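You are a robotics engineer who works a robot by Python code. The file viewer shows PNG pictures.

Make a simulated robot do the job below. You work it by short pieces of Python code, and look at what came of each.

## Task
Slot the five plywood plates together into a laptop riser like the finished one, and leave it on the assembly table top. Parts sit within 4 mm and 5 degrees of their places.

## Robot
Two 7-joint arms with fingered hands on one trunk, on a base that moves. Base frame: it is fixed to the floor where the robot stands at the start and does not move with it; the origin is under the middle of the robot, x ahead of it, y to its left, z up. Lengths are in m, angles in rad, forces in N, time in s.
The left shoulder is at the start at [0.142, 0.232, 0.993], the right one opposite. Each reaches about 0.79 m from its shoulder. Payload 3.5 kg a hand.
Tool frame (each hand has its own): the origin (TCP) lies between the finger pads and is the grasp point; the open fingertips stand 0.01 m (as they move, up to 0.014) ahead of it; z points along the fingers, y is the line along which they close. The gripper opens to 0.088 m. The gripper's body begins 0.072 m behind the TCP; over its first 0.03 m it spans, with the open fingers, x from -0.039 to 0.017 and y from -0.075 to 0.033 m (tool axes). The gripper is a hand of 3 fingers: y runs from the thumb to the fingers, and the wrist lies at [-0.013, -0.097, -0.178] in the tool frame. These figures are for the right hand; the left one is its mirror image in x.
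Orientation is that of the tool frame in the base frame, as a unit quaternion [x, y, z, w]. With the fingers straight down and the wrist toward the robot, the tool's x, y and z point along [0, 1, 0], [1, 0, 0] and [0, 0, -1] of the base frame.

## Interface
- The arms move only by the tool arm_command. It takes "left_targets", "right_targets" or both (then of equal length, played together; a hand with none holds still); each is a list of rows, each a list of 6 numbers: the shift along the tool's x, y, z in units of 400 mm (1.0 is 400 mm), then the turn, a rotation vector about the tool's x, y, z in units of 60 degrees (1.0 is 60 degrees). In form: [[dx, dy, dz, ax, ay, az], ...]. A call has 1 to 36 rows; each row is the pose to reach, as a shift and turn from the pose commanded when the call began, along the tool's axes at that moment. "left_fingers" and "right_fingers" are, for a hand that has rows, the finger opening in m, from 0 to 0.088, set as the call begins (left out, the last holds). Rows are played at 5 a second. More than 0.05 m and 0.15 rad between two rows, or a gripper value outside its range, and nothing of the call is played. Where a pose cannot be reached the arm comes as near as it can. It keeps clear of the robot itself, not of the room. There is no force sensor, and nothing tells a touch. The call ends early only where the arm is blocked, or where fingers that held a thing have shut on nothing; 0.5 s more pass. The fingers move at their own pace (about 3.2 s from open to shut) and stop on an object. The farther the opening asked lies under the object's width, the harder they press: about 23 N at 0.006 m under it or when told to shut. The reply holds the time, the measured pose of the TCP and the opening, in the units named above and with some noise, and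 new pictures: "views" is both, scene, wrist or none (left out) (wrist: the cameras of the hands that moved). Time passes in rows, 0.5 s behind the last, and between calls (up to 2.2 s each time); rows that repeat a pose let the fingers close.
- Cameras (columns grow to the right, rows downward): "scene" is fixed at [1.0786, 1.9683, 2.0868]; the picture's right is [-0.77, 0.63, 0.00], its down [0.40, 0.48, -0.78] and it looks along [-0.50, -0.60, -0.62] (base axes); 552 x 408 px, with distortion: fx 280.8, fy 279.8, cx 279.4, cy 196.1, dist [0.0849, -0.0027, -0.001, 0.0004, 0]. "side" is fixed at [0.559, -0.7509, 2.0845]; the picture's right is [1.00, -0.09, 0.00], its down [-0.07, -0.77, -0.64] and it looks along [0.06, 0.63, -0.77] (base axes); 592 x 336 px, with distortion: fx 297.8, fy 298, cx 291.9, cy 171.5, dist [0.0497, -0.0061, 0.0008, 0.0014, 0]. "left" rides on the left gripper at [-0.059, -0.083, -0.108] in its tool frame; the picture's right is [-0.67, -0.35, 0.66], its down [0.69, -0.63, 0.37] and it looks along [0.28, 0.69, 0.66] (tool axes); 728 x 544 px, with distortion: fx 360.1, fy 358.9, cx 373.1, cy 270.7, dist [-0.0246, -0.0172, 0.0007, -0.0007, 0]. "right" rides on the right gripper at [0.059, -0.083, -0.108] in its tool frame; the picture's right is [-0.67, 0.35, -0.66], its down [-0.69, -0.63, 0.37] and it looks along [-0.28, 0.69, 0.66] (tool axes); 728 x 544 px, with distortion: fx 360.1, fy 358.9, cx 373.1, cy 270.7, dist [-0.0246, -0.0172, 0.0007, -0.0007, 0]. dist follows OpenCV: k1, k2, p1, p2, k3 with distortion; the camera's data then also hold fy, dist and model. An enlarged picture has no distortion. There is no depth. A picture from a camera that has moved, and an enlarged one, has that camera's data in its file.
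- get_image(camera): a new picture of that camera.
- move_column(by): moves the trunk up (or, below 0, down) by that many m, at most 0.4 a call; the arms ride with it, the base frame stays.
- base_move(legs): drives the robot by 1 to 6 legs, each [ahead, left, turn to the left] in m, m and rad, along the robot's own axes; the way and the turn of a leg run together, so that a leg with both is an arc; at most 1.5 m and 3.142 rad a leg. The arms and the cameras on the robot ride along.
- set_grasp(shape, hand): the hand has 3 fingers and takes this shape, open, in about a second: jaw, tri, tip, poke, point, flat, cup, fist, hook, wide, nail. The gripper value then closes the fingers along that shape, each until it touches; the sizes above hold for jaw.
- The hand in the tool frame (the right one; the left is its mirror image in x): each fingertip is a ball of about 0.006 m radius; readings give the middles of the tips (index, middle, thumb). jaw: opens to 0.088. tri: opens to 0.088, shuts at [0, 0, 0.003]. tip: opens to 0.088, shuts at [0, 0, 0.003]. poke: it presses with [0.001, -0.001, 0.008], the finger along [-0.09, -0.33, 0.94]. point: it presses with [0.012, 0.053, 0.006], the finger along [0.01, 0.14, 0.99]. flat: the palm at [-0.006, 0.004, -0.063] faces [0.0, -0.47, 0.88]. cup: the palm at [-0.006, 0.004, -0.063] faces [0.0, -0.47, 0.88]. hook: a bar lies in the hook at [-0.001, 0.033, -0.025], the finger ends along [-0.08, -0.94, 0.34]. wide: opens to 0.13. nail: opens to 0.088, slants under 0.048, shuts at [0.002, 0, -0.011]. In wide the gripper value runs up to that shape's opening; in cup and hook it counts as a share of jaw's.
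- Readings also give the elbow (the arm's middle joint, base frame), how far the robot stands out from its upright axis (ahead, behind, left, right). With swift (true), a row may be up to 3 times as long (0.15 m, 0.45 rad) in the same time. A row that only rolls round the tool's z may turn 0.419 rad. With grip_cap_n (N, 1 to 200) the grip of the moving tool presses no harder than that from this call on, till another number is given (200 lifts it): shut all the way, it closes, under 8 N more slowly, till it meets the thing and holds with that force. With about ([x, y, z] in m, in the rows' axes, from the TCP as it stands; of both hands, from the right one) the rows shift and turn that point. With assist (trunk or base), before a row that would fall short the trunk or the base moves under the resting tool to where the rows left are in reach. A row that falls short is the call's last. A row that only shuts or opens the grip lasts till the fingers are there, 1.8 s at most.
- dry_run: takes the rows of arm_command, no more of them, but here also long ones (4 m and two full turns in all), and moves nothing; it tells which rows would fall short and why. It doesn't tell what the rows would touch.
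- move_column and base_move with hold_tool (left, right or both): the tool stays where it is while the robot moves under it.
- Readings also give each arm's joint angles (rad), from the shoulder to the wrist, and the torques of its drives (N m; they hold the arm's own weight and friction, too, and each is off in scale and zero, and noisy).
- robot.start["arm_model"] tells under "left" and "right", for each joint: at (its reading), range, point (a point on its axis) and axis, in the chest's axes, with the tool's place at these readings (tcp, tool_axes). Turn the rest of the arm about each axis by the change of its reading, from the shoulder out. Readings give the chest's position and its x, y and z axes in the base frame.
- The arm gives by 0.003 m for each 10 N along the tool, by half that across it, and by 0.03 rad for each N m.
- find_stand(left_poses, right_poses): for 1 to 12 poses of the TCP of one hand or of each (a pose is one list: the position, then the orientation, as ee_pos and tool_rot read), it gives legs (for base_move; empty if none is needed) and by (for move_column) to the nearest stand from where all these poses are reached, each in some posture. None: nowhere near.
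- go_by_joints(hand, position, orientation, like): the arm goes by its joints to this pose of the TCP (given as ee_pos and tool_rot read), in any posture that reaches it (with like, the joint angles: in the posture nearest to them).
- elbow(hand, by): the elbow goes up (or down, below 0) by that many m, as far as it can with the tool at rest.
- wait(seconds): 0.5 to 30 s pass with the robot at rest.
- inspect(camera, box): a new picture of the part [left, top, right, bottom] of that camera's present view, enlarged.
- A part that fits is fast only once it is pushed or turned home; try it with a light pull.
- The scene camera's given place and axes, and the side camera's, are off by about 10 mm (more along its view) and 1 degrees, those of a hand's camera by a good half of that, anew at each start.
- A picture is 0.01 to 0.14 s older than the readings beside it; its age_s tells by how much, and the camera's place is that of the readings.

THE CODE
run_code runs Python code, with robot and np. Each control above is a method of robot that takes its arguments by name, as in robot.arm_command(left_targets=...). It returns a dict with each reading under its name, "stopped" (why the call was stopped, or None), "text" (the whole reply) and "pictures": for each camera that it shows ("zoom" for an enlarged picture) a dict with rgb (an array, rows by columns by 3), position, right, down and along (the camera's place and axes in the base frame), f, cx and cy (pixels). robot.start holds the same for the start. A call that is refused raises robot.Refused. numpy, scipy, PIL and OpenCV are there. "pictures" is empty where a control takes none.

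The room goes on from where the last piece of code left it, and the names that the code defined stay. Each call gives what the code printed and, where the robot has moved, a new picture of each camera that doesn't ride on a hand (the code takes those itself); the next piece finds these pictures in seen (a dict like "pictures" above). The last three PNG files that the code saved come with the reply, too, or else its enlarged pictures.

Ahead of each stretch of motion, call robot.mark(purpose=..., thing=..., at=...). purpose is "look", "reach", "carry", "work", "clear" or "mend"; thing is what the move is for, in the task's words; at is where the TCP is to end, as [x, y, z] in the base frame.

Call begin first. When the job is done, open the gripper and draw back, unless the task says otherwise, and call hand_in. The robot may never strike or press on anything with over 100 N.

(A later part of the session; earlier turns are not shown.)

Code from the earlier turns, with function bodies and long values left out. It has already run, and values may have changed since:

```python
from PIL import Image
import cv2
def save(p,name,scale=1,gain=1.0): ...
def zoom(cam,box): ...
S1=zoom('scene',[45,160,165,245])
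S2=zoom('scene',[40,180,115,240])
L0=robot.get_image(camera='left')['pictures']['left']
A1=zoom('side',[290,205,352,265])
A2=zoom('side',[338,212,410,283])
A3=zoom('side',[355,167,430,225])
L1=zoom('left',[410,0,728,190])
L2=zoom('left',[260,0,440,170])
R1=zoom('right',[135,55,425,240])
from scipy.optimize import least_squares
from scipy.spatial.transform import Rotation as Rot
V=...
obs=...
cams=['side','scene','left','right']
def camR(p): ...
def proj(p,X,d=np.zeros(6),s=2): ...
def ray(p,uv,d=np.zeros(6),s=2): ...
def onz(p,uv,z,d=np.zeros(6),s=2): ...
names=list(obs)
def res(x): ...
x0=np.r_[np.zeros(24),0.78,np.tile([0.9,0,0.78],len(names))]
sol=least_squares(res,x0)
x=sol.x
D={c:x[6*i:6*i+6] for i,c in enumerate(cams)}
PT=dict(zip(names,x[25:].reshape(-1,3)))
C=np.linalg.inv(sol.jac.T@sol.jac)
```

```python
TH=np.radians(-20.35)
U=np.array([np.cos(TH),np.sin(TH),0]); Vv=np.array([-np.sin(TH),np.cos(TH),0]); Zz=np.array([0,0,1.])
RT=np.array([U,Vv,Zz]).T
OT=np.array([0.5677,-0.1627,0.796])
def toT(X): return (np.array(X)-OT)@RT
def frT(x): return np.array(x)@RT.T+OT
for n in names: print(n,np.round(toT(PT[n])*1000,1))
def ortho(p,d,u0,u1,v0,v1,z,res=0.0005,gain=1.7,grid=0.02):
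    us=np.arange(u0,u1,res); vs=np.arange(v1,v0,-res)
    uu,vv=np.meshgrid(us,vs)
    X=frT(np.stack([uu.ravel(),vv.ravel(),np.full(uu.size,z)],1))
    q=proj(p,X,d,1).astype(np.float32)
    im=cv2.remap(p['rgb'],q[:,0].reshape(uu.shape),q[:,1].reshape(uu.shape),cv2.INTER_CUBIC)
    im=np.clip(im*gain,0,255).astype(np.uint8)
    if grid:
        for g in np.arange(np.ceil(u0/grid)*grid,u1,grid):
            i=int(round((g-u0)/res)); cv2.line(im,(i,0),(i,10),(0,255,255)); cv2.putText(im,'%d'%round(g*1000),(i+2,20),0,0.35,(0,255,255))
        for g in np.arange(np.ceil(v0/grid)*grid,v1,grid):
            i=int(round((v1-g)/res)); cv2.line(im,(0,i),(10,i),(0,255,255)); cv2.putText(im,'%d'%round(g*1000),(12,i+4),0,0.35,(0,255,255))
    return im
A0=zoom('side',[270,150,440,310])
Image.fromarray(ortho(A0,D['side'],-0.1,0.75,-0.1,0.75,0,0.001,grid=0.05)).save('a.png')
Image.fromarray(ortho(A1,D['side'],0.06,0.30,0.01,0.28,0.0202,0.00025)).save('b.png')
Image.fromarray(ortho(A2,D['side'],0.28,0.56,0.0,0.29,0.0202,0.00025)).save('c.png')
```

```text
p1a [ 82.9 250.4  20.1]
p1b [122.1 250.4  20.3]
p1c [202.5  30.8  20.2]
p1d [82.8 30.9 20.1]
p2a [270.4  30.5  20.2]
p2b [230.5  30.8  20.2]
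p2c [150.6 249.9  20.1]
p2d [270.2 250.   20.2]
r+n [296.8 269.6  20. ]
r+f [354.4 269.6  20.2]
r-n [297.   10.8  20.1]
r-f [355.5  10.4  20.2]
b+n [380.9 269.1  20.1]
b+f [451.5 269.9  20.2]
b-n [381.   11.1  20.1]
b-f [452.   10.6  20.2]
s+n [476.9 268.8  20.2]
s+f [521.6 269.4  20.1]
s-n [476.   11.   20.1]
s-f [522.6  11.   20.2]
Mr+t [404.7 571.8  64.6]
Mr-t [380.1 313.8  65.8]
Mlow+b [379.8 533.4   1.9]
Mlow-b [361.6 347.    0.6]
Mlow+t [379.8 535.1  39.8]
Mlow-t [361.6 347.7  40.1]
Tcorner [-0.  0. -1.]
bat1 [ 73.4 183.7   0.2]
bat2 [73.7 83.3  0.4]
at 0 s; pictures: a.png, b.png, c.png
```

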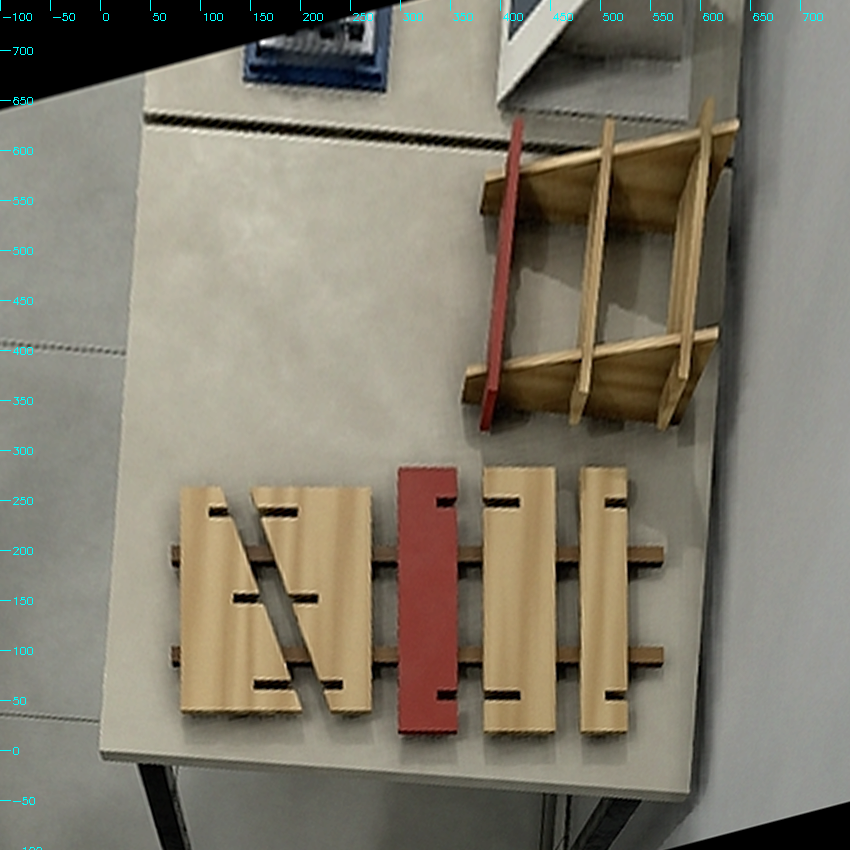

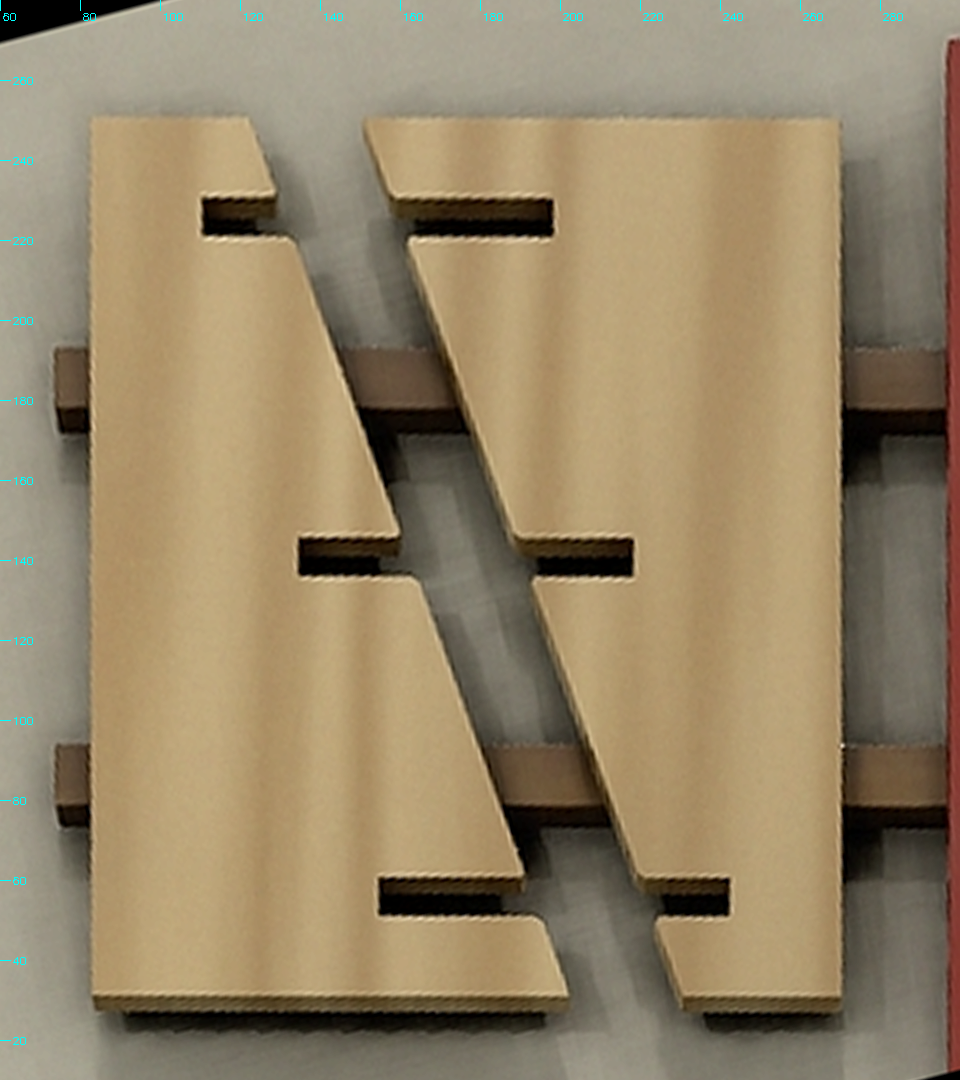

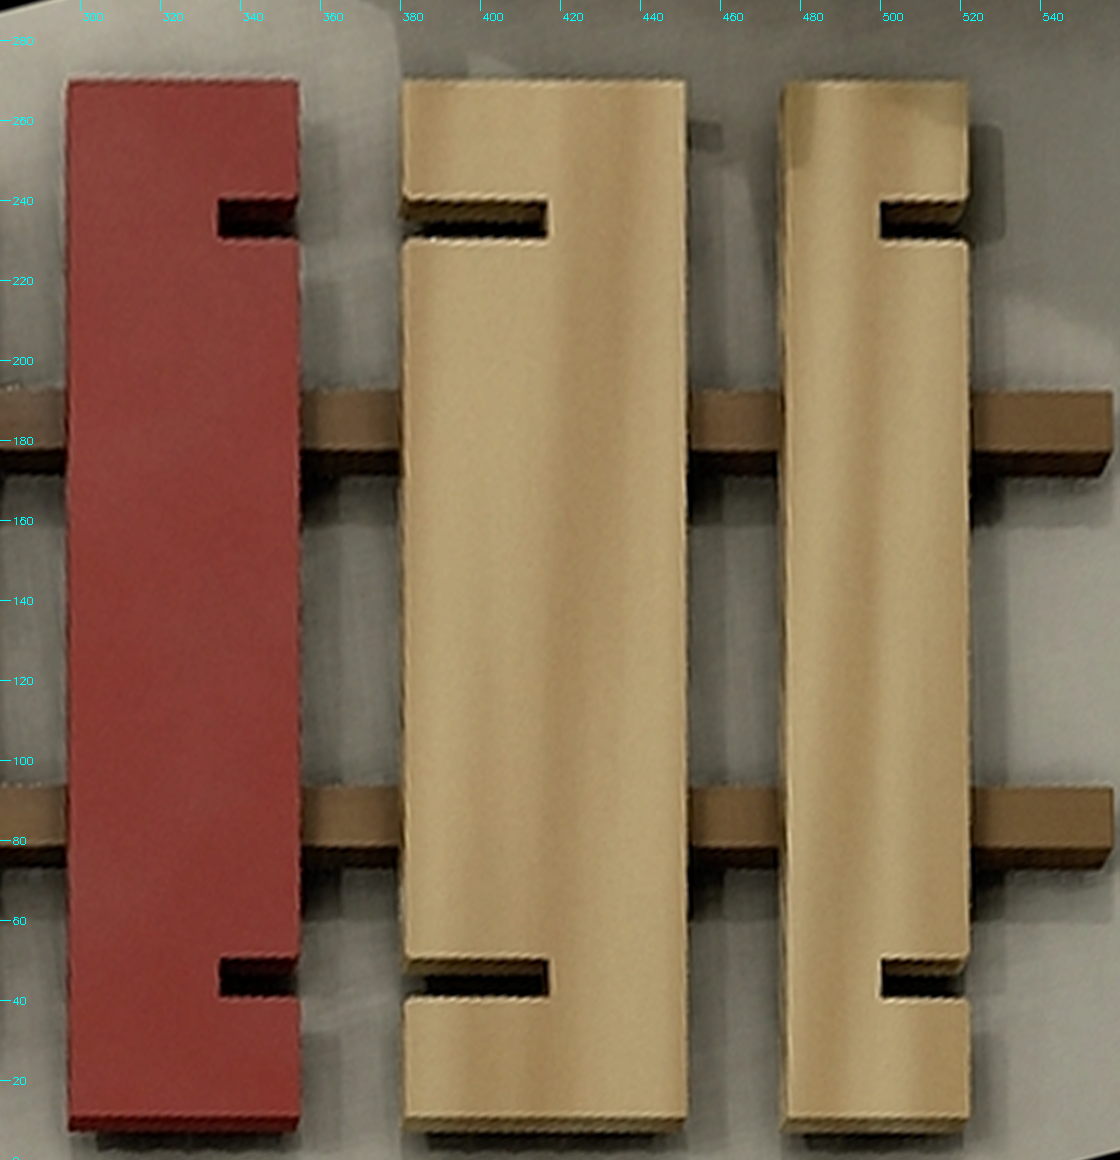

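```python
B1=zoom('scene',[130,85,290,250]); save(B1,'a.png',2,2.2)
B2=zoom('side',[90,100,330,336]); save(B2,'b.png',2,2.2)
L3=zoom('left',[500,20,621,111]); save(L3,'c.png',2,1.7)
```

```text
at 0 s; pictures: a.png, b.png, c.png
```

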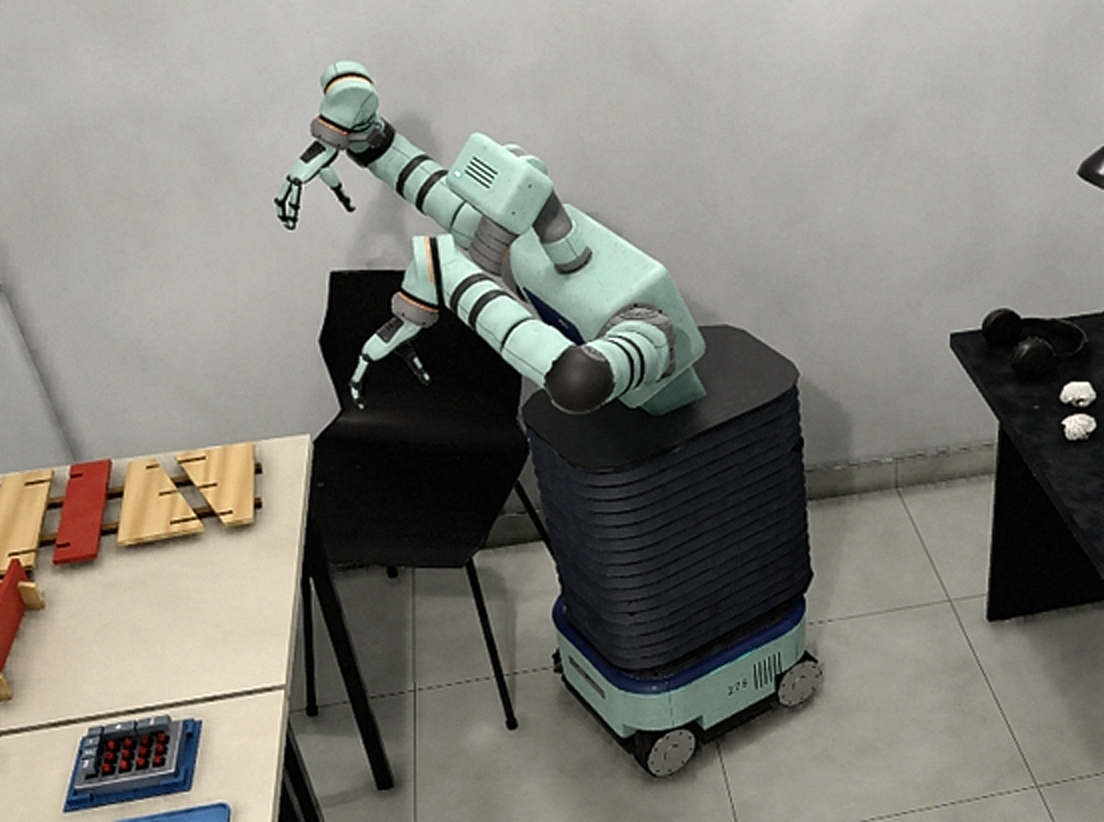

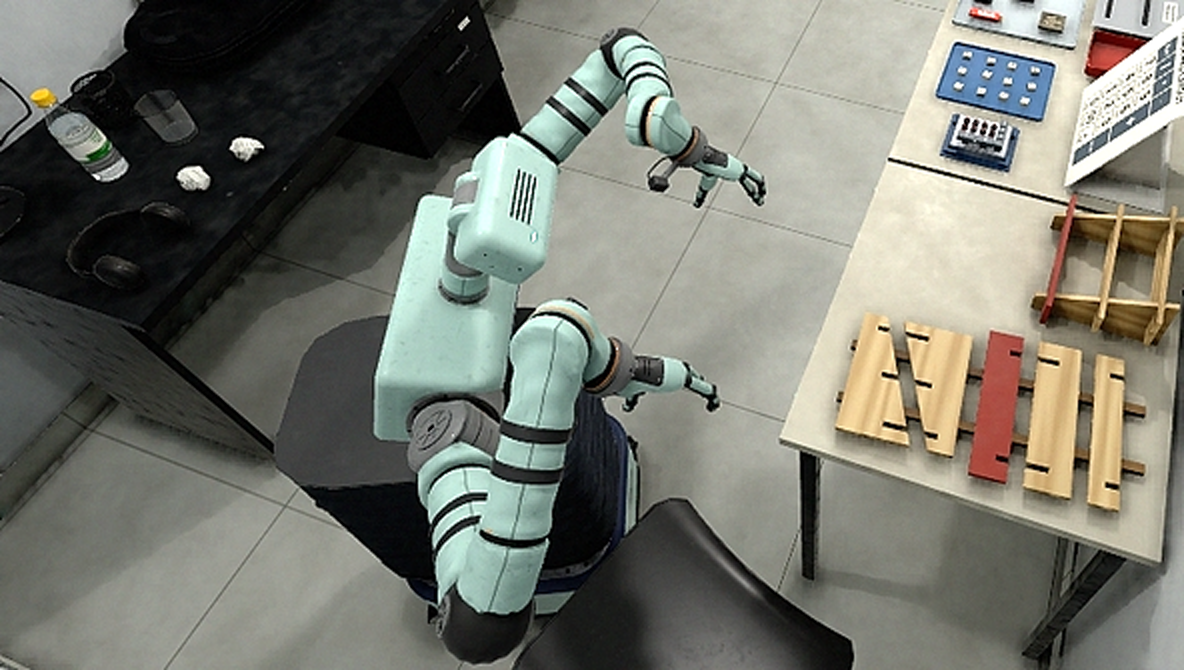

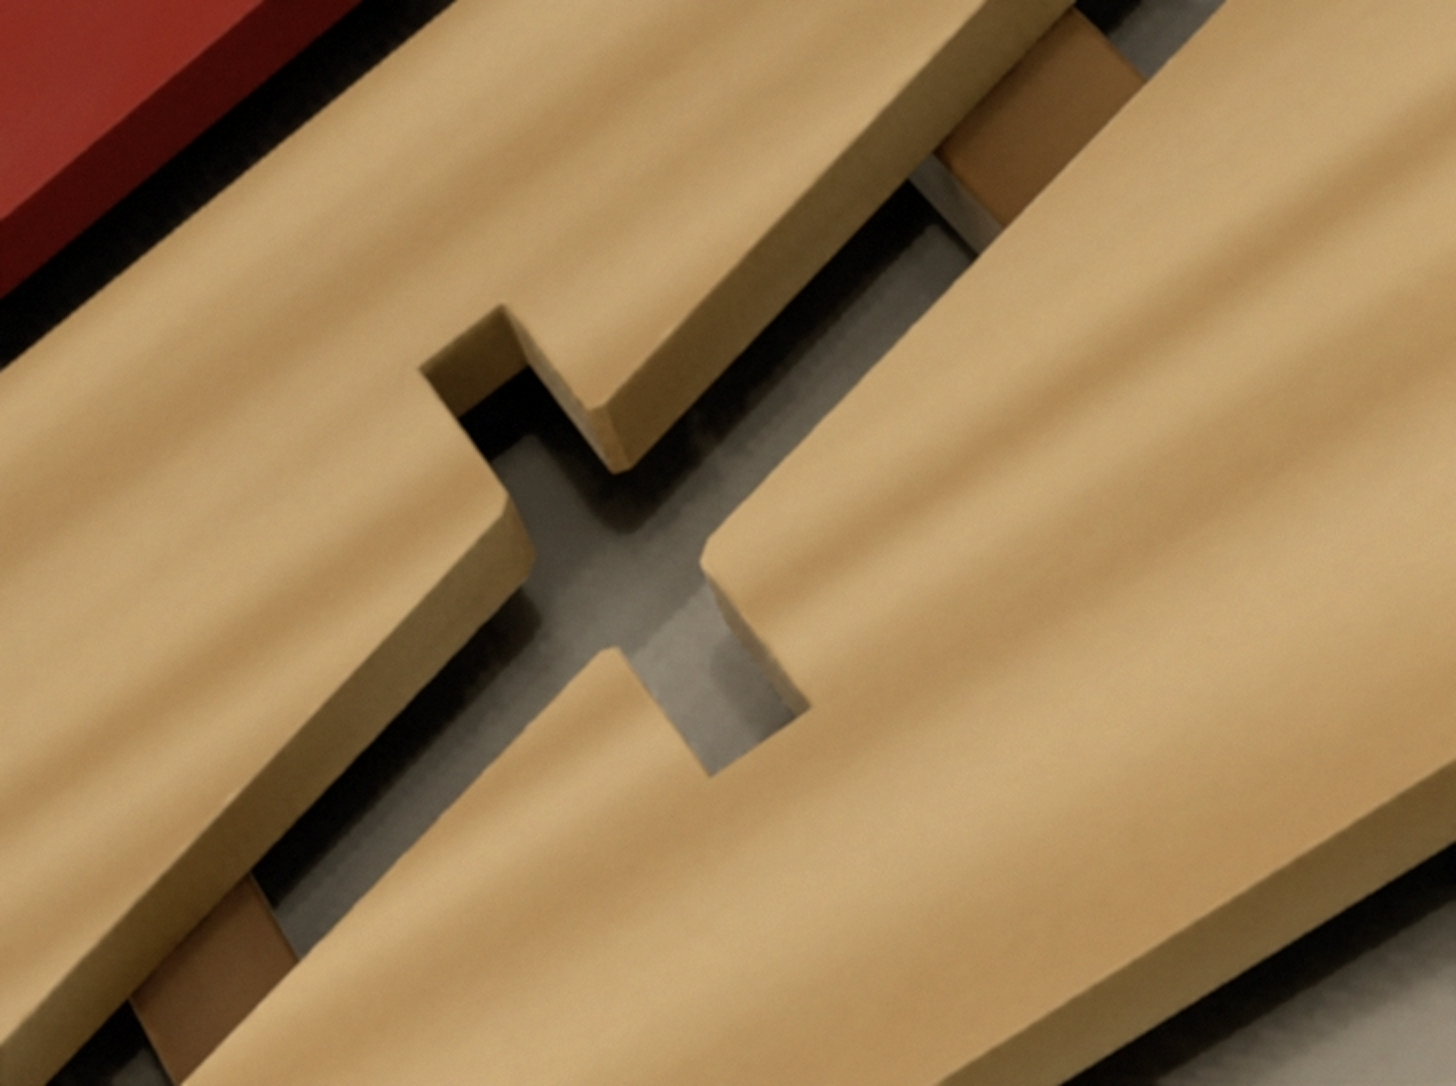

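```python
zt=0.8162
for n,uv in dict(a=(419,369),b=(503,303),c=(710,776),d=(811,707),e=(590,407),f=(608,402),g=(603,650),h=(620,647)).items(): print(n,toT(onz(L3,uv,zt,D['left']))*1000)
X=onz(L3,(608,402),zt,D['left'])
for t in (0.007,0.008,0.009,0.01): print(t,proj(L3,X-[0,0,t],D['left']))
print('floor')
for n,uv in dict(ch1=(511,726),ch2=(312,715),ch3=(391,576),tl=(383,789),wfl=(672,775),wrl=(797,708)).items():
    X=onz(B1,uv,0,D['scene']); print(n,X,toT(X))
for n,uv in dict(tl=(808,578)).items():
    X=onz(B2,uv,0,D['side']); print(n,X,toT(X))
for n,uv in dict(l1=(511,380),l2=(485,386),l3=(724,333)).items():
    X=onz(L0,uv,0,D['left'],1); print(n,X,toT(X))
def tri(lst):
    A=np.zeros((3,3)); b=np.zeros(3)
    for c,w in lst:
        M=np.eye(3)-np.outer(w,w); A+=M; b+=M@c
    X=np.linalg.solve(A,b)
    return X,[np.linalg.norm(np.cross(X-c,w)) for c,w in lst]
print('chair corner',tri([ray(B1,(463,566),D['scene']),ray(B2,(672,500),D['side'])]))
print('platform rear',tri([ray(B1,(739,326),D['scene']),ray(B2,(275,462),D['side'])]))
for z in (0.72,0.75):
  for uv in [(522,410),(527,428),(582,466),(626,466),(780,400),(799,378),(795,360),(739,326)]: print(onz(B1,uv,z,D['scene']))
# table edges
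for uv in [(134,219),(213,13),(414,310)]: print(toT(onz(A0,uv,0.796,D['side'],1)),onz(A0,uv,0.796,D['side'],1))
```

```text
a [218.3581 145.455   20.2   ]
b [218.5566 136.0502  20.2   ]
c [134.9509 145.8196  20.2   ]
d [134.912  136.2381  20.2   ]
e [194.2912 135.5882  20.2   ]
f [193.1226 134.1372  20.2   ]
g [160.3249 146.8433  20.2   ]
h [159.1404 145.5645  20.2   ]
0.007 [[629.6162 453.1714]]
0.008 [[632.6644 460.3872]]
0.009 [[635.7027 467.5798]]
0.01 [[638.7313 474.7492]]
floor
ch1 [ 0.352  -0.1355  0.    ] [-0.2116 -0.0495 -0.796 ]
ch2 [ 0.6599 -0.4259  0.    ] [ 0.178  -0.2147 -0.796 ]
ch3 [ 0.338  -0.7625  0.    ] [-0.0068 -0.6423 -0.796 ]
tl [ 0.6308 -0.1353  0.    ] [ 0.0497  0.0476 -0.796 ]
wfl [0.1666 0.1919 0.    ] [-0.4994  0.193  -0.796 ]
wrl [-0.142   0.1948  0.    ] [-0.7897  0.0884 -0.796 ]
tl [ 0.6083 -0.155   0.    ] [ 0.0354  0.0213 -0.796 ]
l1 [0.8351 0.3567 0.    ] [ 0.0701  0.5799 -0.796 ]
l2 [0.87   0.4369 0.    ] [ 0.0749  0.6673 -0.796 ]
l3 [ 0.6113 -0.1252  0.    ] [ 0.0278  0.0504 -0.796 ]
chair corner (array([ 0.3671, -0.1177,  0.4513]), [np.float64(0.014350725312520187), np.float64(0.014350725312520041)])
platform rear (array([-0.2481, -0.1012,  0.7451]), [np.float64(0.0017265924541298118), np.float64(0.0017265924541297428)])
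[ 0.2098 -0.1275  0.72  ]
[ 0.2313 -0.0679  0.72  ]
[0.2149 0.0985 0.72  ]
[0.1562 0.1455 0.72  ]
[-0.1755  0.1364  0.72  ]
[-0.2493  0.0951  0.72  ]
[-0.2831  0.0364  0.72  ]
[-0.2754 -0.1412  0.72  ]
[ 0.2289 -0.0815  0.75  ]
[ 0.2499 -0.0232  0.75  ]
[0.2339 0.1395 0.75  ]
[0.1765 0.1855 0.75  ]
[-0.1479  0.1766  0.75  ]
[-0.2202  0.1362  0.75  ]
[-0.2532  0.0788  0.75  ]
[-0.2456 -0.0949  0.75  ]
[ 0.003 -0.005  0.   ] [ 0.5687 -0.1684  0.796 ]
[0.0449 0.626  0.    ] [0.8275 0.4086 0.796 ]
[ 0.5898 -0.0461  0.    ] [ 1.1046 -0.411   0.796 ]
at 0 s; pictures: none, as the robot has not moved
```

```python
AM=robot.start['arm_model']
def rodr(a,t):
    K=np.array([[0,-a[2],a[1]],[a[2],0,-a[0]],[-a[1],a[0],0]]); return np.eye(3)+np.sin(t)*K+(1-np.cos(t))*K@K
def orth(R):
    u,_,vt=np.linalg.svd(R); return u@vt
def T(R=None,p=None):
    M=np.eye(4)
    if R is not None: M[:3,:3]=R
    if p is not None: M[:3,3]=p
    return M
inv=np.linalg.inv
ARM={}
for h in AM:
    m=AM[h]; ax=np.array(m['axis']); ax/=np.linalg.norm(ax,axis=1)[:,None]
    ARM[h]=dict(at=np.array(m['at']),rng=np.array(m['range']),pt=np.array(m['point']),ax=ax,T0=T(orth(np.array(m['tool_axes']).T),m['tcp']))
def fk(h,q,full=False):
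    a=ARM[h]; R=np.eye(3); p=np.zeros(3); P=[];A=[]
    for i in range(7):
        P.append(R@a['pt'][i]+p); A.append(R@a['ax'][i])
        Ri=rodr(a['ax'][i],q[i]-a['at'][i]); p=p+R@(a['pt'][i]-Ri@a['pt'][i]); R=R@Ri
    M=T(R,p)@a['T0']
    return (M,np.array(P),np.array(A)) if full else M
def rv(R): return cv2.Rodrigues(np.ascontiguousarray(R))[0].ravel()
def ik(h,Tc,q0,it=40,null=0.0):
    a=ARM[h]; q=np.array(q0,float); lo,hi=a['rng'].T
    for k in range(it):
        M,P,A=fk(h,q,True)
        e=np.r_[Tc[:3,3]-M[:3,3],0.3*rv(Tc[:3,:3]@M[:3,:3].T)]
        J=np.vstack([np.cross(A,M[:3,3]-P).T,0.3*A.T])
        Jp=J.T@inv(J@J.T+1e-5*np.eye(6)); dq=Jp@e
        if null and k<it-6:
            g=np.exp(-(q-lo)/0.25)-np.exp(-(hi-q)/0.25)
            dq+=null*(np.eye(7)-Jp@J)@g
        elif np.linalg.norm(e)<2e-4: break
        m=np.abs(dq).max()
        if m>0.3: dq*=0.3/m
        q=np.clip(q+dq,lo,hi)
    return q,np.linalg.norm(e)
def chestT(r): return T(orth(np.array(r['chest axes']).T),r['chest position'])
def poseT(r,h): return T(Rot.from_quat(r[h+'_tool_rot']).as_matrix(),r[h+'_ee_pos'])
C0=chestT(robot.start)
for h in ARM: print(C0@fk(h,robot.start[h+'_joint angles']),poseT(robot.start,h))
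TT=T(RT,OT)
def toolT(y,z,p):
    y=np.array(y,float);z=np.array(z,float);z/=np.linalg.norm(z);y-=z*(y@z);y/=np.linalg.norm(y)
    return T(np.array([np.cross(y,z),y,z]).T,p)
rng=np.random.default_rng(0)
def allik(h,Tw,C,n=30):
    out=[]
    for i in range(n):
        lo,hi=ARM[h]['rng'].T
        q,e=ik(h,inv(C)@Tw,rng.uniform(lo,hi),60,0.3)
        if e<1e-3 and not any(np.abs(q-o).max()<0.3 for o in out): out.append(q)
    return out
for up in (0,0.15,0.3):
  C=T(None,[0.36,0.16,up])@C0
  for u in (0.13,0.5):
    print(up,u)
    for q in allik('right',TT@toolT([1,0,0],[0,0,-1],[u,0.12,0.02]),C,14): print('  ',np.round(q,2),(C@np.r_[fk('right',q,True)[1][3],1])[:3])
def pq(M): return list(map(float,M[:3,3]))+list(map(float,Rot.from_matrix(M[:3,:3]).as_quat()))
print(robot.find_stand(right_poses=[pq(TT@toolT([1,0,0],[0,0,-1],[u,0.12,0.02])) for u in (0.13,0.5)],left_poses=[pq(TT@toolT([1,0,0],[0,0,-1],[0.1,0.42,0.05])),pq(TT@toolT([0,-1,0],[0,0,-1],[0.2,0.33,0.07]))])['text'])
```

```text
[[-0.0024  1.      0.0038  0.5102]
 [ 1.      0.0024  0.0005  0.1499]
 [ 0.0005  0.0038 -1.      1.0186]
 [ 0.      0.      0.      1.    ]] [[-0.0014  1.     -0.0028  0.5145]
 [ 1.      0.0014 -0.      0.1485]
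 [ 0.     -0.0028 -1.      1.0149]
 [ 0.      0.      0.      1.    ]]
[[-0.0002  1.      0.0057  0.4318]
 [ 1.      0.0002  0.0003 -0.253 ]
 [ 0.0003  0.0057 -1.      1.1268]
 [ 0.      0.      0.      1.    ]] [[-0.0014  1.     -0.0028  0.4375]
 [ 1.      0.0014 -0.     -0.2542]
 [ 0.     -0.0028 -1.      1.1217]
 [ 0.      0.      0.      1.    ]]
0 0.13
0 0.5
   [ 2.05  1.29 -1.89  1.33 -2.    0.98 -2.4 ] [ 0.7144 -0.274   1.0667]
   [ 1.21  0.65  0.14  1.3   0.9  -1.96  0.96] [ 0.7385 -0.1999  0.8429]
   [ 1.21  0.9  -0.21  1.3   1.15 -1.81  1.12] [ 0.7239 -0.2514  0.8796]
   [ 1.89  1.31 -1.62  1.33  1.6  -1.1   1.27] [ 0.7118 -0.2843  1.0417]
   [1.46 0.16 0.9  1.32 2.05 1.85 2.29] [ 0.7747 -0.0607  0.8554]
   [2.1  0.07 1.97 1.32 1.58 1.15 2.1 ] [0.792  0.0117 1.0125]
   [ 1.35  0.29  0.65  1.31  0.36 -1.95  0.55] [ 0.7643 -0.1019  0.8367]
0.15 0.13
0.15 0.5
   [1.34 0.04 1.13 1.19 2.23 1.36 2.42] [ 0.7473 -0.0413  0.9604]
   [ 1.69 -0.01  1.77  1.19  1.98  1.06  2.19] [ 0.7793 -0.0043  1.0377]
   [ 1.61  1.14 -1.62  1.19  1.31 -0.82  1.36] [ 0.732  -0.269   1.1168]
   [ 1.48 -0.01  1.39  1.19 -0.34 -1.25 -0.14] [ 0.7611 -0.0197  0.9889]
   [ 1.72  1.13 -1.83  1.19 -2.17  0.73 -2.12] [ 0.7395 -0.2606  1.1349]
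   [ 1.    0.62 -0.02  1.17  0.73 -1.47  0.86] [ 0.6999 -0.2068  0.9445]
   [ 1.1   0.26  0.57  1.18  0.28 -1.51  0.46] [ 0.7182 -0.1146  0.9245]
0.3 0.13
   [-0.15 -0.3   0.11  2.17  2.6   1.15  2.9 ] [0.3599 0.0048 1.0066]
   [-0.11  0.33 -0.26  2.18  0.11 -1.36  1.19] [ 0.3664 -0.172   1.0061]
   [ 0.2   0.91 -0.75  2.2   2.49  1.57 -2.1 ] [ 0.4781 -0.3024  1.0664]
   [ 0.52  1.09 -1.15  2.21  0.36 -1.64  2.34] [ 0.5557 -0.3245  1.1085]
   [ 0.16  0.87 -0.7   2.19  0.26 -1.55  1.91] [ 0.4657 -0.2954  1.0596]
0.3 0.5
   [ 1.05  0.46  0.04  0.61  0.4  -0.85  0.58] [ 0.713  -0.1599  1.0826]
   [ 1.45  0.75 -1.91  0.63  1.44 -0.4   1.2 ] [ 0.7567 -0.1907  1.1706]
   [ 1.16  0.23  0.87  0.62 -0.14 -0.82  0.16] [ 0.7261 -0.1087  1.0824]
   [1.39 0.16 1.72 0.63 2.11 0.64 2.55] [ 0.7548 -0.0796  1.1183]
   [ 1.42  0.76 -1.82  0.63 -1.98  0.43 -2.17] [ 0.7535 -0.1939  1.1666]
   [ 1.34  0.77 -1.54  0.63  1.24 -0.52  1.13] [ 0.7447 -0.2001  1.1544]
legs: [[0.525, 0.225, 0.0]]
by: 0.2
at 0 s; pictures: scene, side
```

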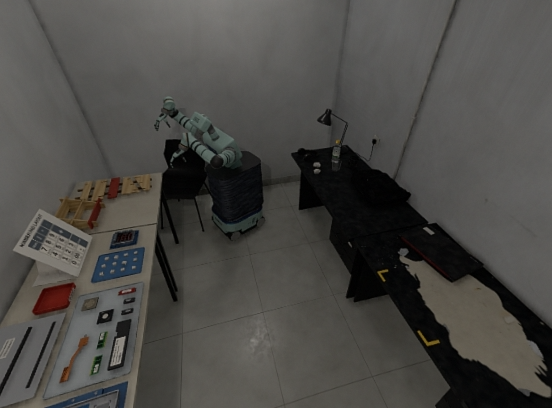

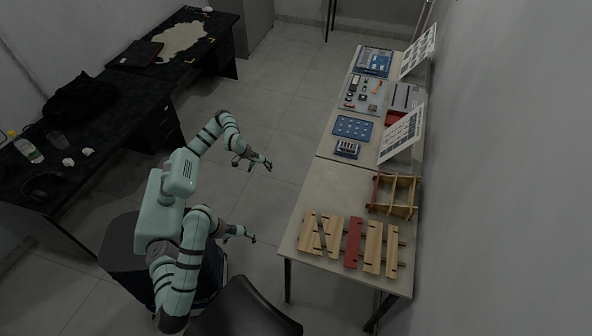

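```python
for n,a,b in [('grille',(483,172),(522,197)),('light',(458,174),(533,236)),('neckbase',(571,262),(463,290))]:
    X,e=tri([ray(B1,a,D['scene']),ray(B2,b,D['side'])]); print(n,X,e,(inv(C0)@np.r_[X,1])[:3])
def rowsfor(M0,Ms):
    out=[]
    for M in Ms:
        d=inv(M0)@M; out.append([float(v) for v in np.r_[d[:3,3]/0.4,Rot.from_matrix(d[:3,:3]).as_rotvec()/(np.pi/3)]])
    return out
ML=poseT(robot.start,'left'); MR=poseT(robot.start,'right')
for z in (0.8,1.0,1.2):
  for xx in (0.72,0.76,0.80,0.84):
    M=ML.copy(); M[:3,3]=[xx,0.23,z]
    r=robot.dry_run(left_targets=rowsfor(ML,[M])); print(z,xx,r['text'].replace('\n',' | ')[:400])
def drawbox(im,p,d,M,lo,hi,col=(255,0,0),s=2):
    P=np.array([[x,y,z,1] for x in (lo[0],hi[0]) for y in (lo[1],hi[1]) for z in (lo[2],hi[2])])@M.T
    q=proj(p,P[:,:3],d,s)
    for i in range(8):
        for j in (1,2,4):
            if not i&j: cv2.line(im,tuple(np.int32(q[i])),tuple(np.int32(q[i|j])),col,1)
for p,d,n in ((B1,D['scene'],'a.png'),(B2,D['side'],'b.png')):
    im=cv2.resize(np.clip(p['rgb']*2.2,0,255).astype(np.uint8),None,fx=2,fy=2)
    drawbox(im,p,d,C0,(-0.09,-0.16,-0.15),(0.06,0.16,0.08))
    drawbox(im,p,d,C0,(0.0,-0.085,0.17),(0.13,0.085,0.29))
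    Image.fromarray(im).save(n)
```

```text
grille [0.2588 0.0046 1.2283] [np.float64(0.0002567028482943048), np.float64(0.00025670284829425026)] [0.0763 0.005  0.2901]
light [ 0.2758 -0.0491  1.2125] [np.float64(0.0013444498455078956), np.float64(0.001344449845508019)] [ 0.0979 -0.0488  0.2815]
neckbase [ 0.1294 -0.0025  1.0391] [np.float64(0.003466826424313135), np.float64(0.0034668264243132418)] [ 0.0244 -0.0022  0.0668]
0.8 0.72 every row is in reach | left fingertips at the last pose, as now bent (base frame): [[0.768, 0.226, 0.8], [0.769, 0.24, 0.799], [0.669, 0.231, 0.801]]
0.8 0.76 every row is in reach | left fingertips at the last pose, as now bent (base frame): [[0.808, 0.226, 0.8], [0.809, 0.24, 0.799], [0.709, 0.231, 0.801]]
0.8 0.8 every row is in reach | left fingertips at the last pose, as now bent (base frame): [[0.848, 0.226, 0.8], [0.849, 0.24, 0.799], [0.749, 0.231, 0.801]]
0.8 0.84 left hand would fall short: row 1 (row 1: the arm is stretched; short by 0.013 m and 0.0 rad; the last pose is in reach with the trunk moved by -0.05 m; with assist the robot looks for a place from which the rows are in reach) | left fingertips at the last pose, as now bent (base frame): [[0.888, 0.226, 0.8], [0.889, 0.24, 0.799], [0.789, 0.23, 0.801]]
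1.0 0.72 every row is in reach | left fingertips at the last pose, as now bent (base frame): [[0.768, 0.226, 1.0], [0.769, 0.24, 0.999], [0.669, 0.231, 1.001]]
1.0 0.76 every row is in reach | left fingertips at the last pose, as now bent (base frame): [[0.808, 0.226, 1.0], [0.809, 0.24, 0.999], [0.709, 0.231, 1.001]]
1.0 0.8 every row is in reach | left fingertips at the last pose, as now bent (base frame): [[0.848, 0.226, 1.0], [0.849, 0.24, 0.999], [0.749, 0.231, 1.001]]
1.0 0.84 left hand would fall short: row 1 (row 1: the arm is stretched; short by 0.041 m and 0.0 rad; no clear posture reaches the last pose from here; it does with the base 0.1 m ahead and 0.0 to the left; it does with the tool turned by [0.0, -0.524, 0.0] rad about the base axes; with assist the robot looks for a place from which the rows are in reach) | left fingertips at the last pose, as now bent (ba
1.2 0.72 left hand would fall short: row 1 (row 1: the arm is stretched; short by 0.024 m and 0.0 rad; the last pose is in reach with the trunk moved by 0.1 m; with assist the robot looks for a place from which the rows are in reach) | left fingertips at the last pose, as now bent (base frame): [[0.767, 0.226, 1.2], [0.768, 0.24, 1.199], [0.668, 0.231, 1.201]]
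1.2 0.76 left hand would fall short: row 1 (row 1: the arm is stretched; short by 0.057 m and 0.0 rad; no clear posture reaches the last pose from here; it does with the base 0.1 m ahead and 0.0 to the left and the trunk moved by 0.15; it does with the tool turned by [0.0, -0.524, 0.0] rad about the base axes; with assist the robot looks for a place from which the rows are in reach) | left fingertips at th
1.2 0.8 left hand would fall short: row 1 (row 1: the arm is stretched; short by 0.091 m and 0.0 rad; no clear posture reaches the last pose from here; it does with the base 0.2 m ahead and 0.0 to the left; with assist the robot looks for a place from which the rows are in reach) | left fingertips at the last pose, as now bent (base frame): [[0.847, 0.226, 1.2], [0.848, 0.24, 1.199], [0.748, 0.231, 1.201]
1.2 0.84 left hand would fall short: row 1 (row 1: the arm is stretched; short by 0.126 m and 0.0 rad; no clear posture reaches the last pose from here; it does with the base 0.2 m ahead and 0.0 to the left and the trunk moved by 0.15; with assist the robot looks for a place from which the rows are in reach) | left fingertips at the last pose, as now bent (base frame): [[0.887, 0.226, 1.2], [0.888, 0.24, 1
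at 0 s; pictures: scene, side, a.png, b.png
```

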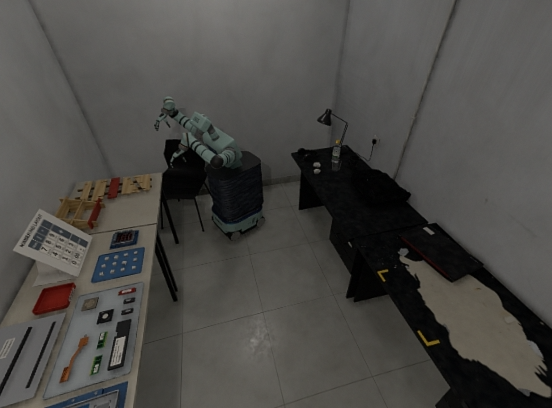

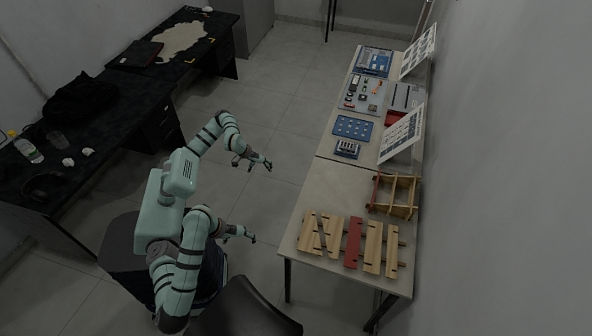

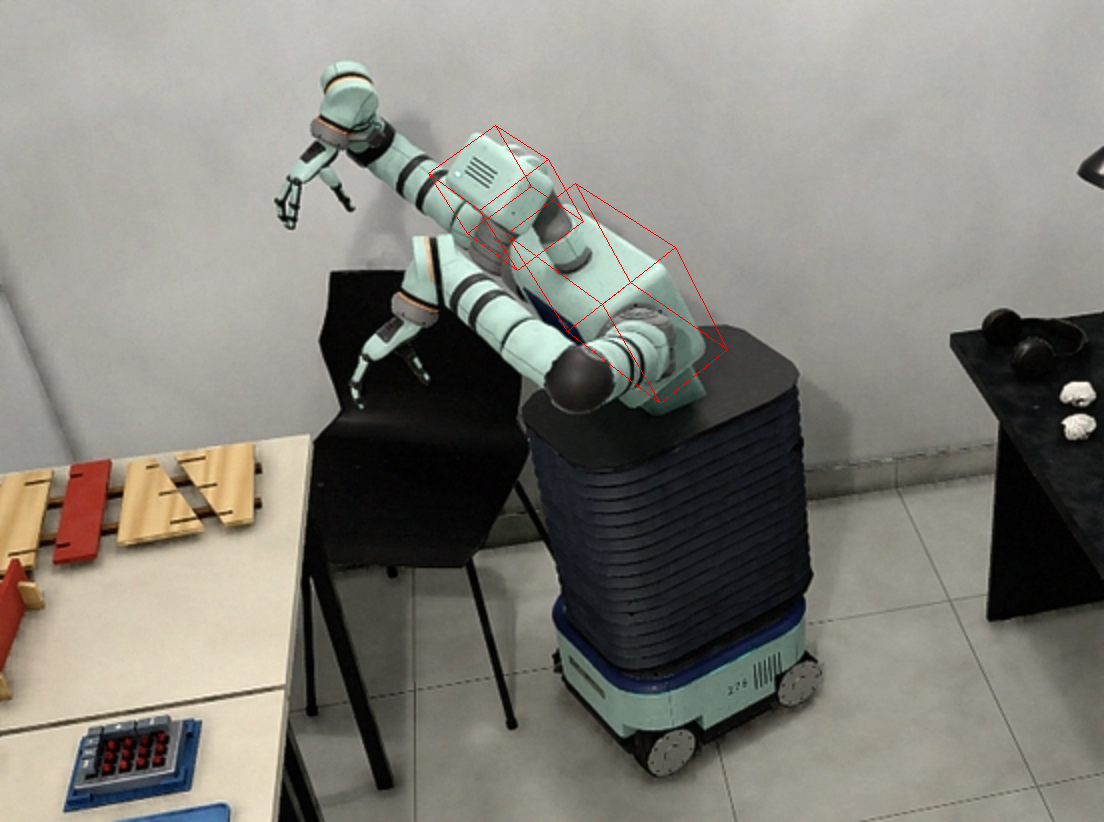

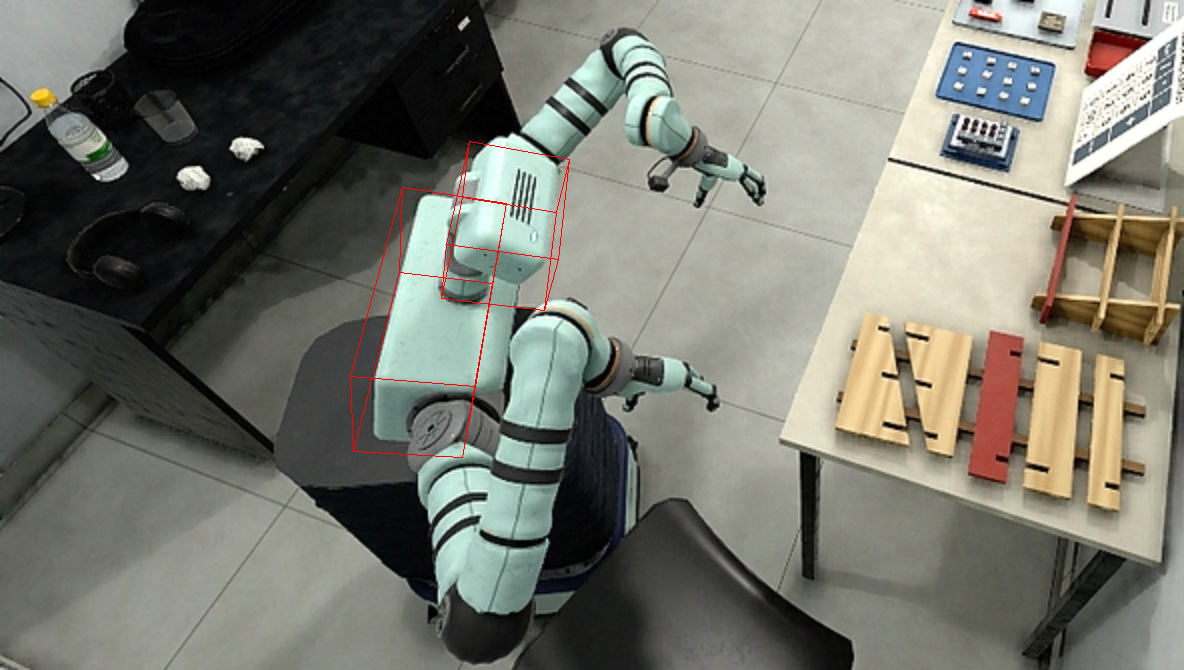

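```python
import re,time
t0=time.time()
def probe(xx,z):
    M=ML.copy(); M[:3,3]=[xx,0.22,z]
    t=robot.dry_run(left_targets=rowsfor(ML,[M]))['text']
    if 'every row' in t: return 0.0
    m=re.search(r'is in reach with the trunk moved by (-?[\d.]+)',t)
    return float(m.group(1)) if m else None
for z in (0.82,1.05,1.12,1.2,1.3,1.4):
    lo,hi=0.6,0.9; b=None
    for i in range(6):
        mid=(lo+hi)/2; v=probe(mid,z)
        if v is None: hi=mid
        else: lo=mid;b=v
    wz=z+0.178; 
    print(z,lo,b, 'shoulder x ~',None if b is None else lo-0.097-np.sqrt(0.592**2-(wz-0.993-b)**2),time.time()-t0)
```

```text
0.82 0.853125 -0.05 shoulder x ~ 0.1666854356679135 2.7012813091278076
1.05 0.7828124999999999 0.0 shoulder x ~ 0.1424535026511018 4.344040393829346
1.12 0.75 0.05 shoulder x ~ 0.11873508443844094 7.515804290771484
1.2 0.721875 0.15 shoulder x ~ 0.08151600265110182 10.540549993515015
1.3 0.7078125 0.35 shoulder x ~ 0.034410730398275136 14.517726421356201
1.4 0.6843750000000001 0.35 shoulder x ~ 0.04401600265110184 17.95331621170044
at 0 s; pictures: scene, side
```

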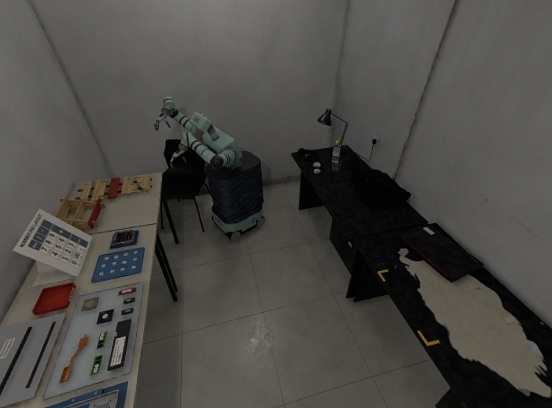

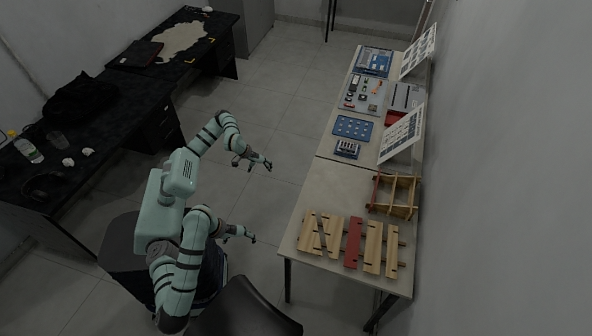

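```python
def Rx(a): return rodr([1,0,0],np.radians(a))
def Ry(a): return rodr([0,1,0],np.radians(a))
def Rz(a): return rodr([0,0,1],np.radians(a))
def tr(x,y,z): return T(None,[x,y,z])
def chest(bx,by,hd,h):
    p=21.25*max(0,1-h/0.21)
    return T(Rz(hd),[bx,by,0])@T(Ry(p),[0.2276*np.sin(np.radians(p)),0,0.9856+h])
def frameXZ(x,z,p):
    x=np.array(x,float);z=np.array(z,float); return T(np.array([x,np.cross(z,x),z]).T,p)
zm=0.0157
LIE={'P1':TT@frameXZ([0,-1,0],[1,0,0],[0.0827,0.1406,zm]),'P2':TT@frameXZ([0,1,0],[-1,0,0],[0.2704,0.1403,zm]),
'RED':TT@frameXZ([0,1,0],[-1,0,0],[0.355,0.1402,zm]),'BIG':TT@frameXZ([0,-1,0],[1,0,0],[0.3808,0.1402,zm]),'SMALL':TT@frameXZ([0,1,0],[-1,0,0],[0.5222,0.1402,zm])}
WID={'RED':0.058,'BIG':0.071,'SMALL':0.046}; DEP={'RED':0.020,'BIG':0.036,'SMALL':0.022}
SX={'RED':-0.085,'SMALL':0.0,'BIG':0.085}; SB={'RED':0.028,'SMALL':0.052,'BIG':0.072}
def htop(x): return 0.08+x*0.08/0.22
s10,c10=np.sin(np.radians(10)),np.cos(np.radians(10))
GR={};GL={}
for n,xt,sg in (('P1',-0.021,1),('P2',-0.016,-1)):
    h=htop(xt); GR[n]=toolT(sg*np.array([-s10,0,c10]),[0,1,0],[xt+h/2*s10/c10,0,h/2])
    GL[n]=toolT([0,-1,0],[0,0,-1],[0.03,0,0.072])
GR['BIG']=toolT([0,0,1],[0,1,0],[-0.024,0,WID['BIG']/2]); GL['BIG']=toolT([0,-1,0],[0,0,-1],[0.024,0,WID['BIG']-0.016])
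for n in('RED','SMALL'):
    GR[n]=toolT([0,0,-1],[0,1,0],[-0.024,0,WID[n]/2]); GL[n]=toolT([0,-1,0],[0,0,-1],[0.022,0,WID[n]-0.016])
def finals(RS):
    F={'P1':RS@tr(0,-0.095,0),'P2':RS@tr(0,0.095,0)}
    for n in SX: F[n]=RS@T(Rz(90),[SX[n],0,SB[n]-DEP[n]])
    return F
RS=TT@T(Rz(0),[0.19,0.43,-0.0008]); FIN=finals(RS)
qn=np.array([0.6,0.9,-0.8,1.8,0.6,-1.4,1.4])
def marg(h,q): 
    lo,hi=ARM[h]['rng'].T; return np.minimum(q-lo,hi-q).min()
for st in [(0.38,0.16,0,0.15),(0.39,0.18,0,0.22),(0.40,0.22,-12,0.15),(0.42,0.24,-20,0.2)]:
    C=chest(*st); print(st,'corner',toT((T(Rz(st[2]),[st[0],st[1],0])@[0.245,-0.11,0.8,1])[:3]))
    for n in LIE:
        q,e=ik('right',inv(C)@LIE[n]@GR[n],qn,40,0.3); q2,e2=ik('left',inv(C)@FIN[n]@GL[n],qn,40,0.3)
        print(' ',n,np.round(q,2),round(e,3),round(marg('right',q),2),'|',np.round(q2,2),round(e2,3),round(marg('left',q2),2))
```

```text
(0.38, 0.16, 0, 0.15) corner [-0.0202  0.2194  0.004 ]
  P1 [ 0.17  0.84 -0.6   2.5   0.81 -2.03  1.82] 0.0 0.02 | [ 1.35  0.27 -1.05  1.02  2.16 -1.46 -0.65] 0.0 0.67
  P2 [ 0.38  1.07 -0.58  2.18  0.92 -1.6   1.62] 0.0 0.33 | [ 1.24  0.5  -0.83  0.89  2.3  -1.81 -0.86] 0.0 0.57
  RED [ 0.56  1.01 -0.59  1.84  0.96 -1.55  1.58] 0.0 0.67 | [ 0.77  0.65 -0.88  2.15  1.02 -1.81  1.5 ] 0.0 0.37
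  BIG [ 0.85  0.82 -0.69  1.37  0.95 -1.41  1.38] 0.0 1.14 | [ 1.18  0.44 -0.9   1.43  1.12 -1.49  1.16] 0.0 0.85
  SMALL [ 1.03  0.76 -0.74  0.84  1.04 -1.09  0.96] 0.0 0.8 | [ 0.97  0.56 -0.9   1.82  1.05 -1.64  1.35] 0.0 0.7
(0.39, 0.18, 0, 0.22) corner [-0.0178  0.2416  0.004 ]
  P1 [ 0.08  0.92 -0.77  2.27  0.55 -1.62  1.74] 0.0 0.24 | [ 1.23 -0.01 -1.06  0.55  2.15 -1.41 -0.97] 0.0 0.4
  P2 [ 0.29  1.01 -0.74  1.95  0.71 -1.31  1.52] 0.0 0.56 | [ 1.22  0.18 -0.8   0.28  2.19 -1.74 -1.24] 0.0 0.25
  RED [ 0.47  0.93 -0.74  1.6   0.79 -1.26  1.48] 0.0 0.91 | [ 0.64  0.55 -1.03  1.92  0.78 -1.55  1.4 ] 0.0 0.59
  BIG [ 0.77  0.71 -0.82  1.07  0.84 -1.09  1.25] 0.0 1.04 | [ 1.07  0.31 -1.05  1.18  0.99 -1.22  1.07] 0.0 0.71
  SMALL [ 1.08  0.43 -1.13  0.03  1.52 -0.63  0.37] 0.028 0.0 | [ 0.84  0.44 -1.04  1.59  0.86 -1.38  1.27] 0.0 0.84
(0.4, 0.22, -12, 0.15) corner [-0.0319  0.2272  0.004 ]
  P1 [ 0.31  0.93 -0.66  2.41  0.85 -1.77  1.62] 0.0 0.1 | [ 1.29  0.48 -1.11  1.3   2.06 -1.28 -0.45] 0.0 0.8
  P2 [ 0.56  1.01 -0.69  2.03  0.95 -1.44  1.38] 0.0 0.48 | [ 1.11  0.83 -0.94  1.34  2.29 -1.5  -0.71] 0.0 0.57
  RED [ 0.74  0.9  -0.71  1.66  0.98 -1.41  1.35] 0.0 0.85 | [ 0.67  0.65 -0.85  2.29  1.03 -2.08  1.79] 0.0 0.23
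  BIG [ 1.02  0.65 -0.8   1.13  0.97 -1.25  1.14] 0.0 1.05 | [ 1.05  0.56 -0.83  1.65  1.1  -1.7   1.43] 0.0 0.86
  SMALL [ 1.36  0.35 -0.95  0.03  1.39 -0.77  0.31] 0.018 0.0 | [ 0.85  0.62 -0.84  1.99  1.05 -1.87  1.62] 0.0 0.53
(0.42, 0.24, -20, 0.2) corner [-0.0329  0.2177  0.004 ]
  P1 [ 0.36  0.87 -0.87  2.17  0.7  -1.48  1.44] 0.0 0.34 | [ 1.13  0.56 -1.21  1.33  1.99 -1.08 -0.49] 0.0 0.87
  P2 [ 0.61  0.84 -0.89  1.77  0.85 -1.22  1.2 ] 0.0 0.75 | [ 0.93  0.94 -1.04  1.42  2.24 -1.27 -0.81] 0.0 0.62
  RED [ 0.8   0.69 -0.9   1.34  0.88 -1.16  1.16] 0.0 1.09 | [ 0.4   0.64 -0.87  2.24  0.79 -1.97  1.76] 0.0 0.27
  BIG [ 1.1   0.32 -0.95  0.56  0.99 -0.87  0.8 ] 0.0 0.52 | [ 0.83  0.61 -0.84  1.68  0.97 -1.64  1.49] 0.0 0.83
  SMALL [ 1.17  0.18 -1.22  0.03  1.46 -0.65  0.34] 0.109 0.0 | [ 0.62  0.64 -0.86  1.98  0.87 -1.78  1.65] 0.0 0.54
at 0 s; pictures: none, as the robot has not moved
```

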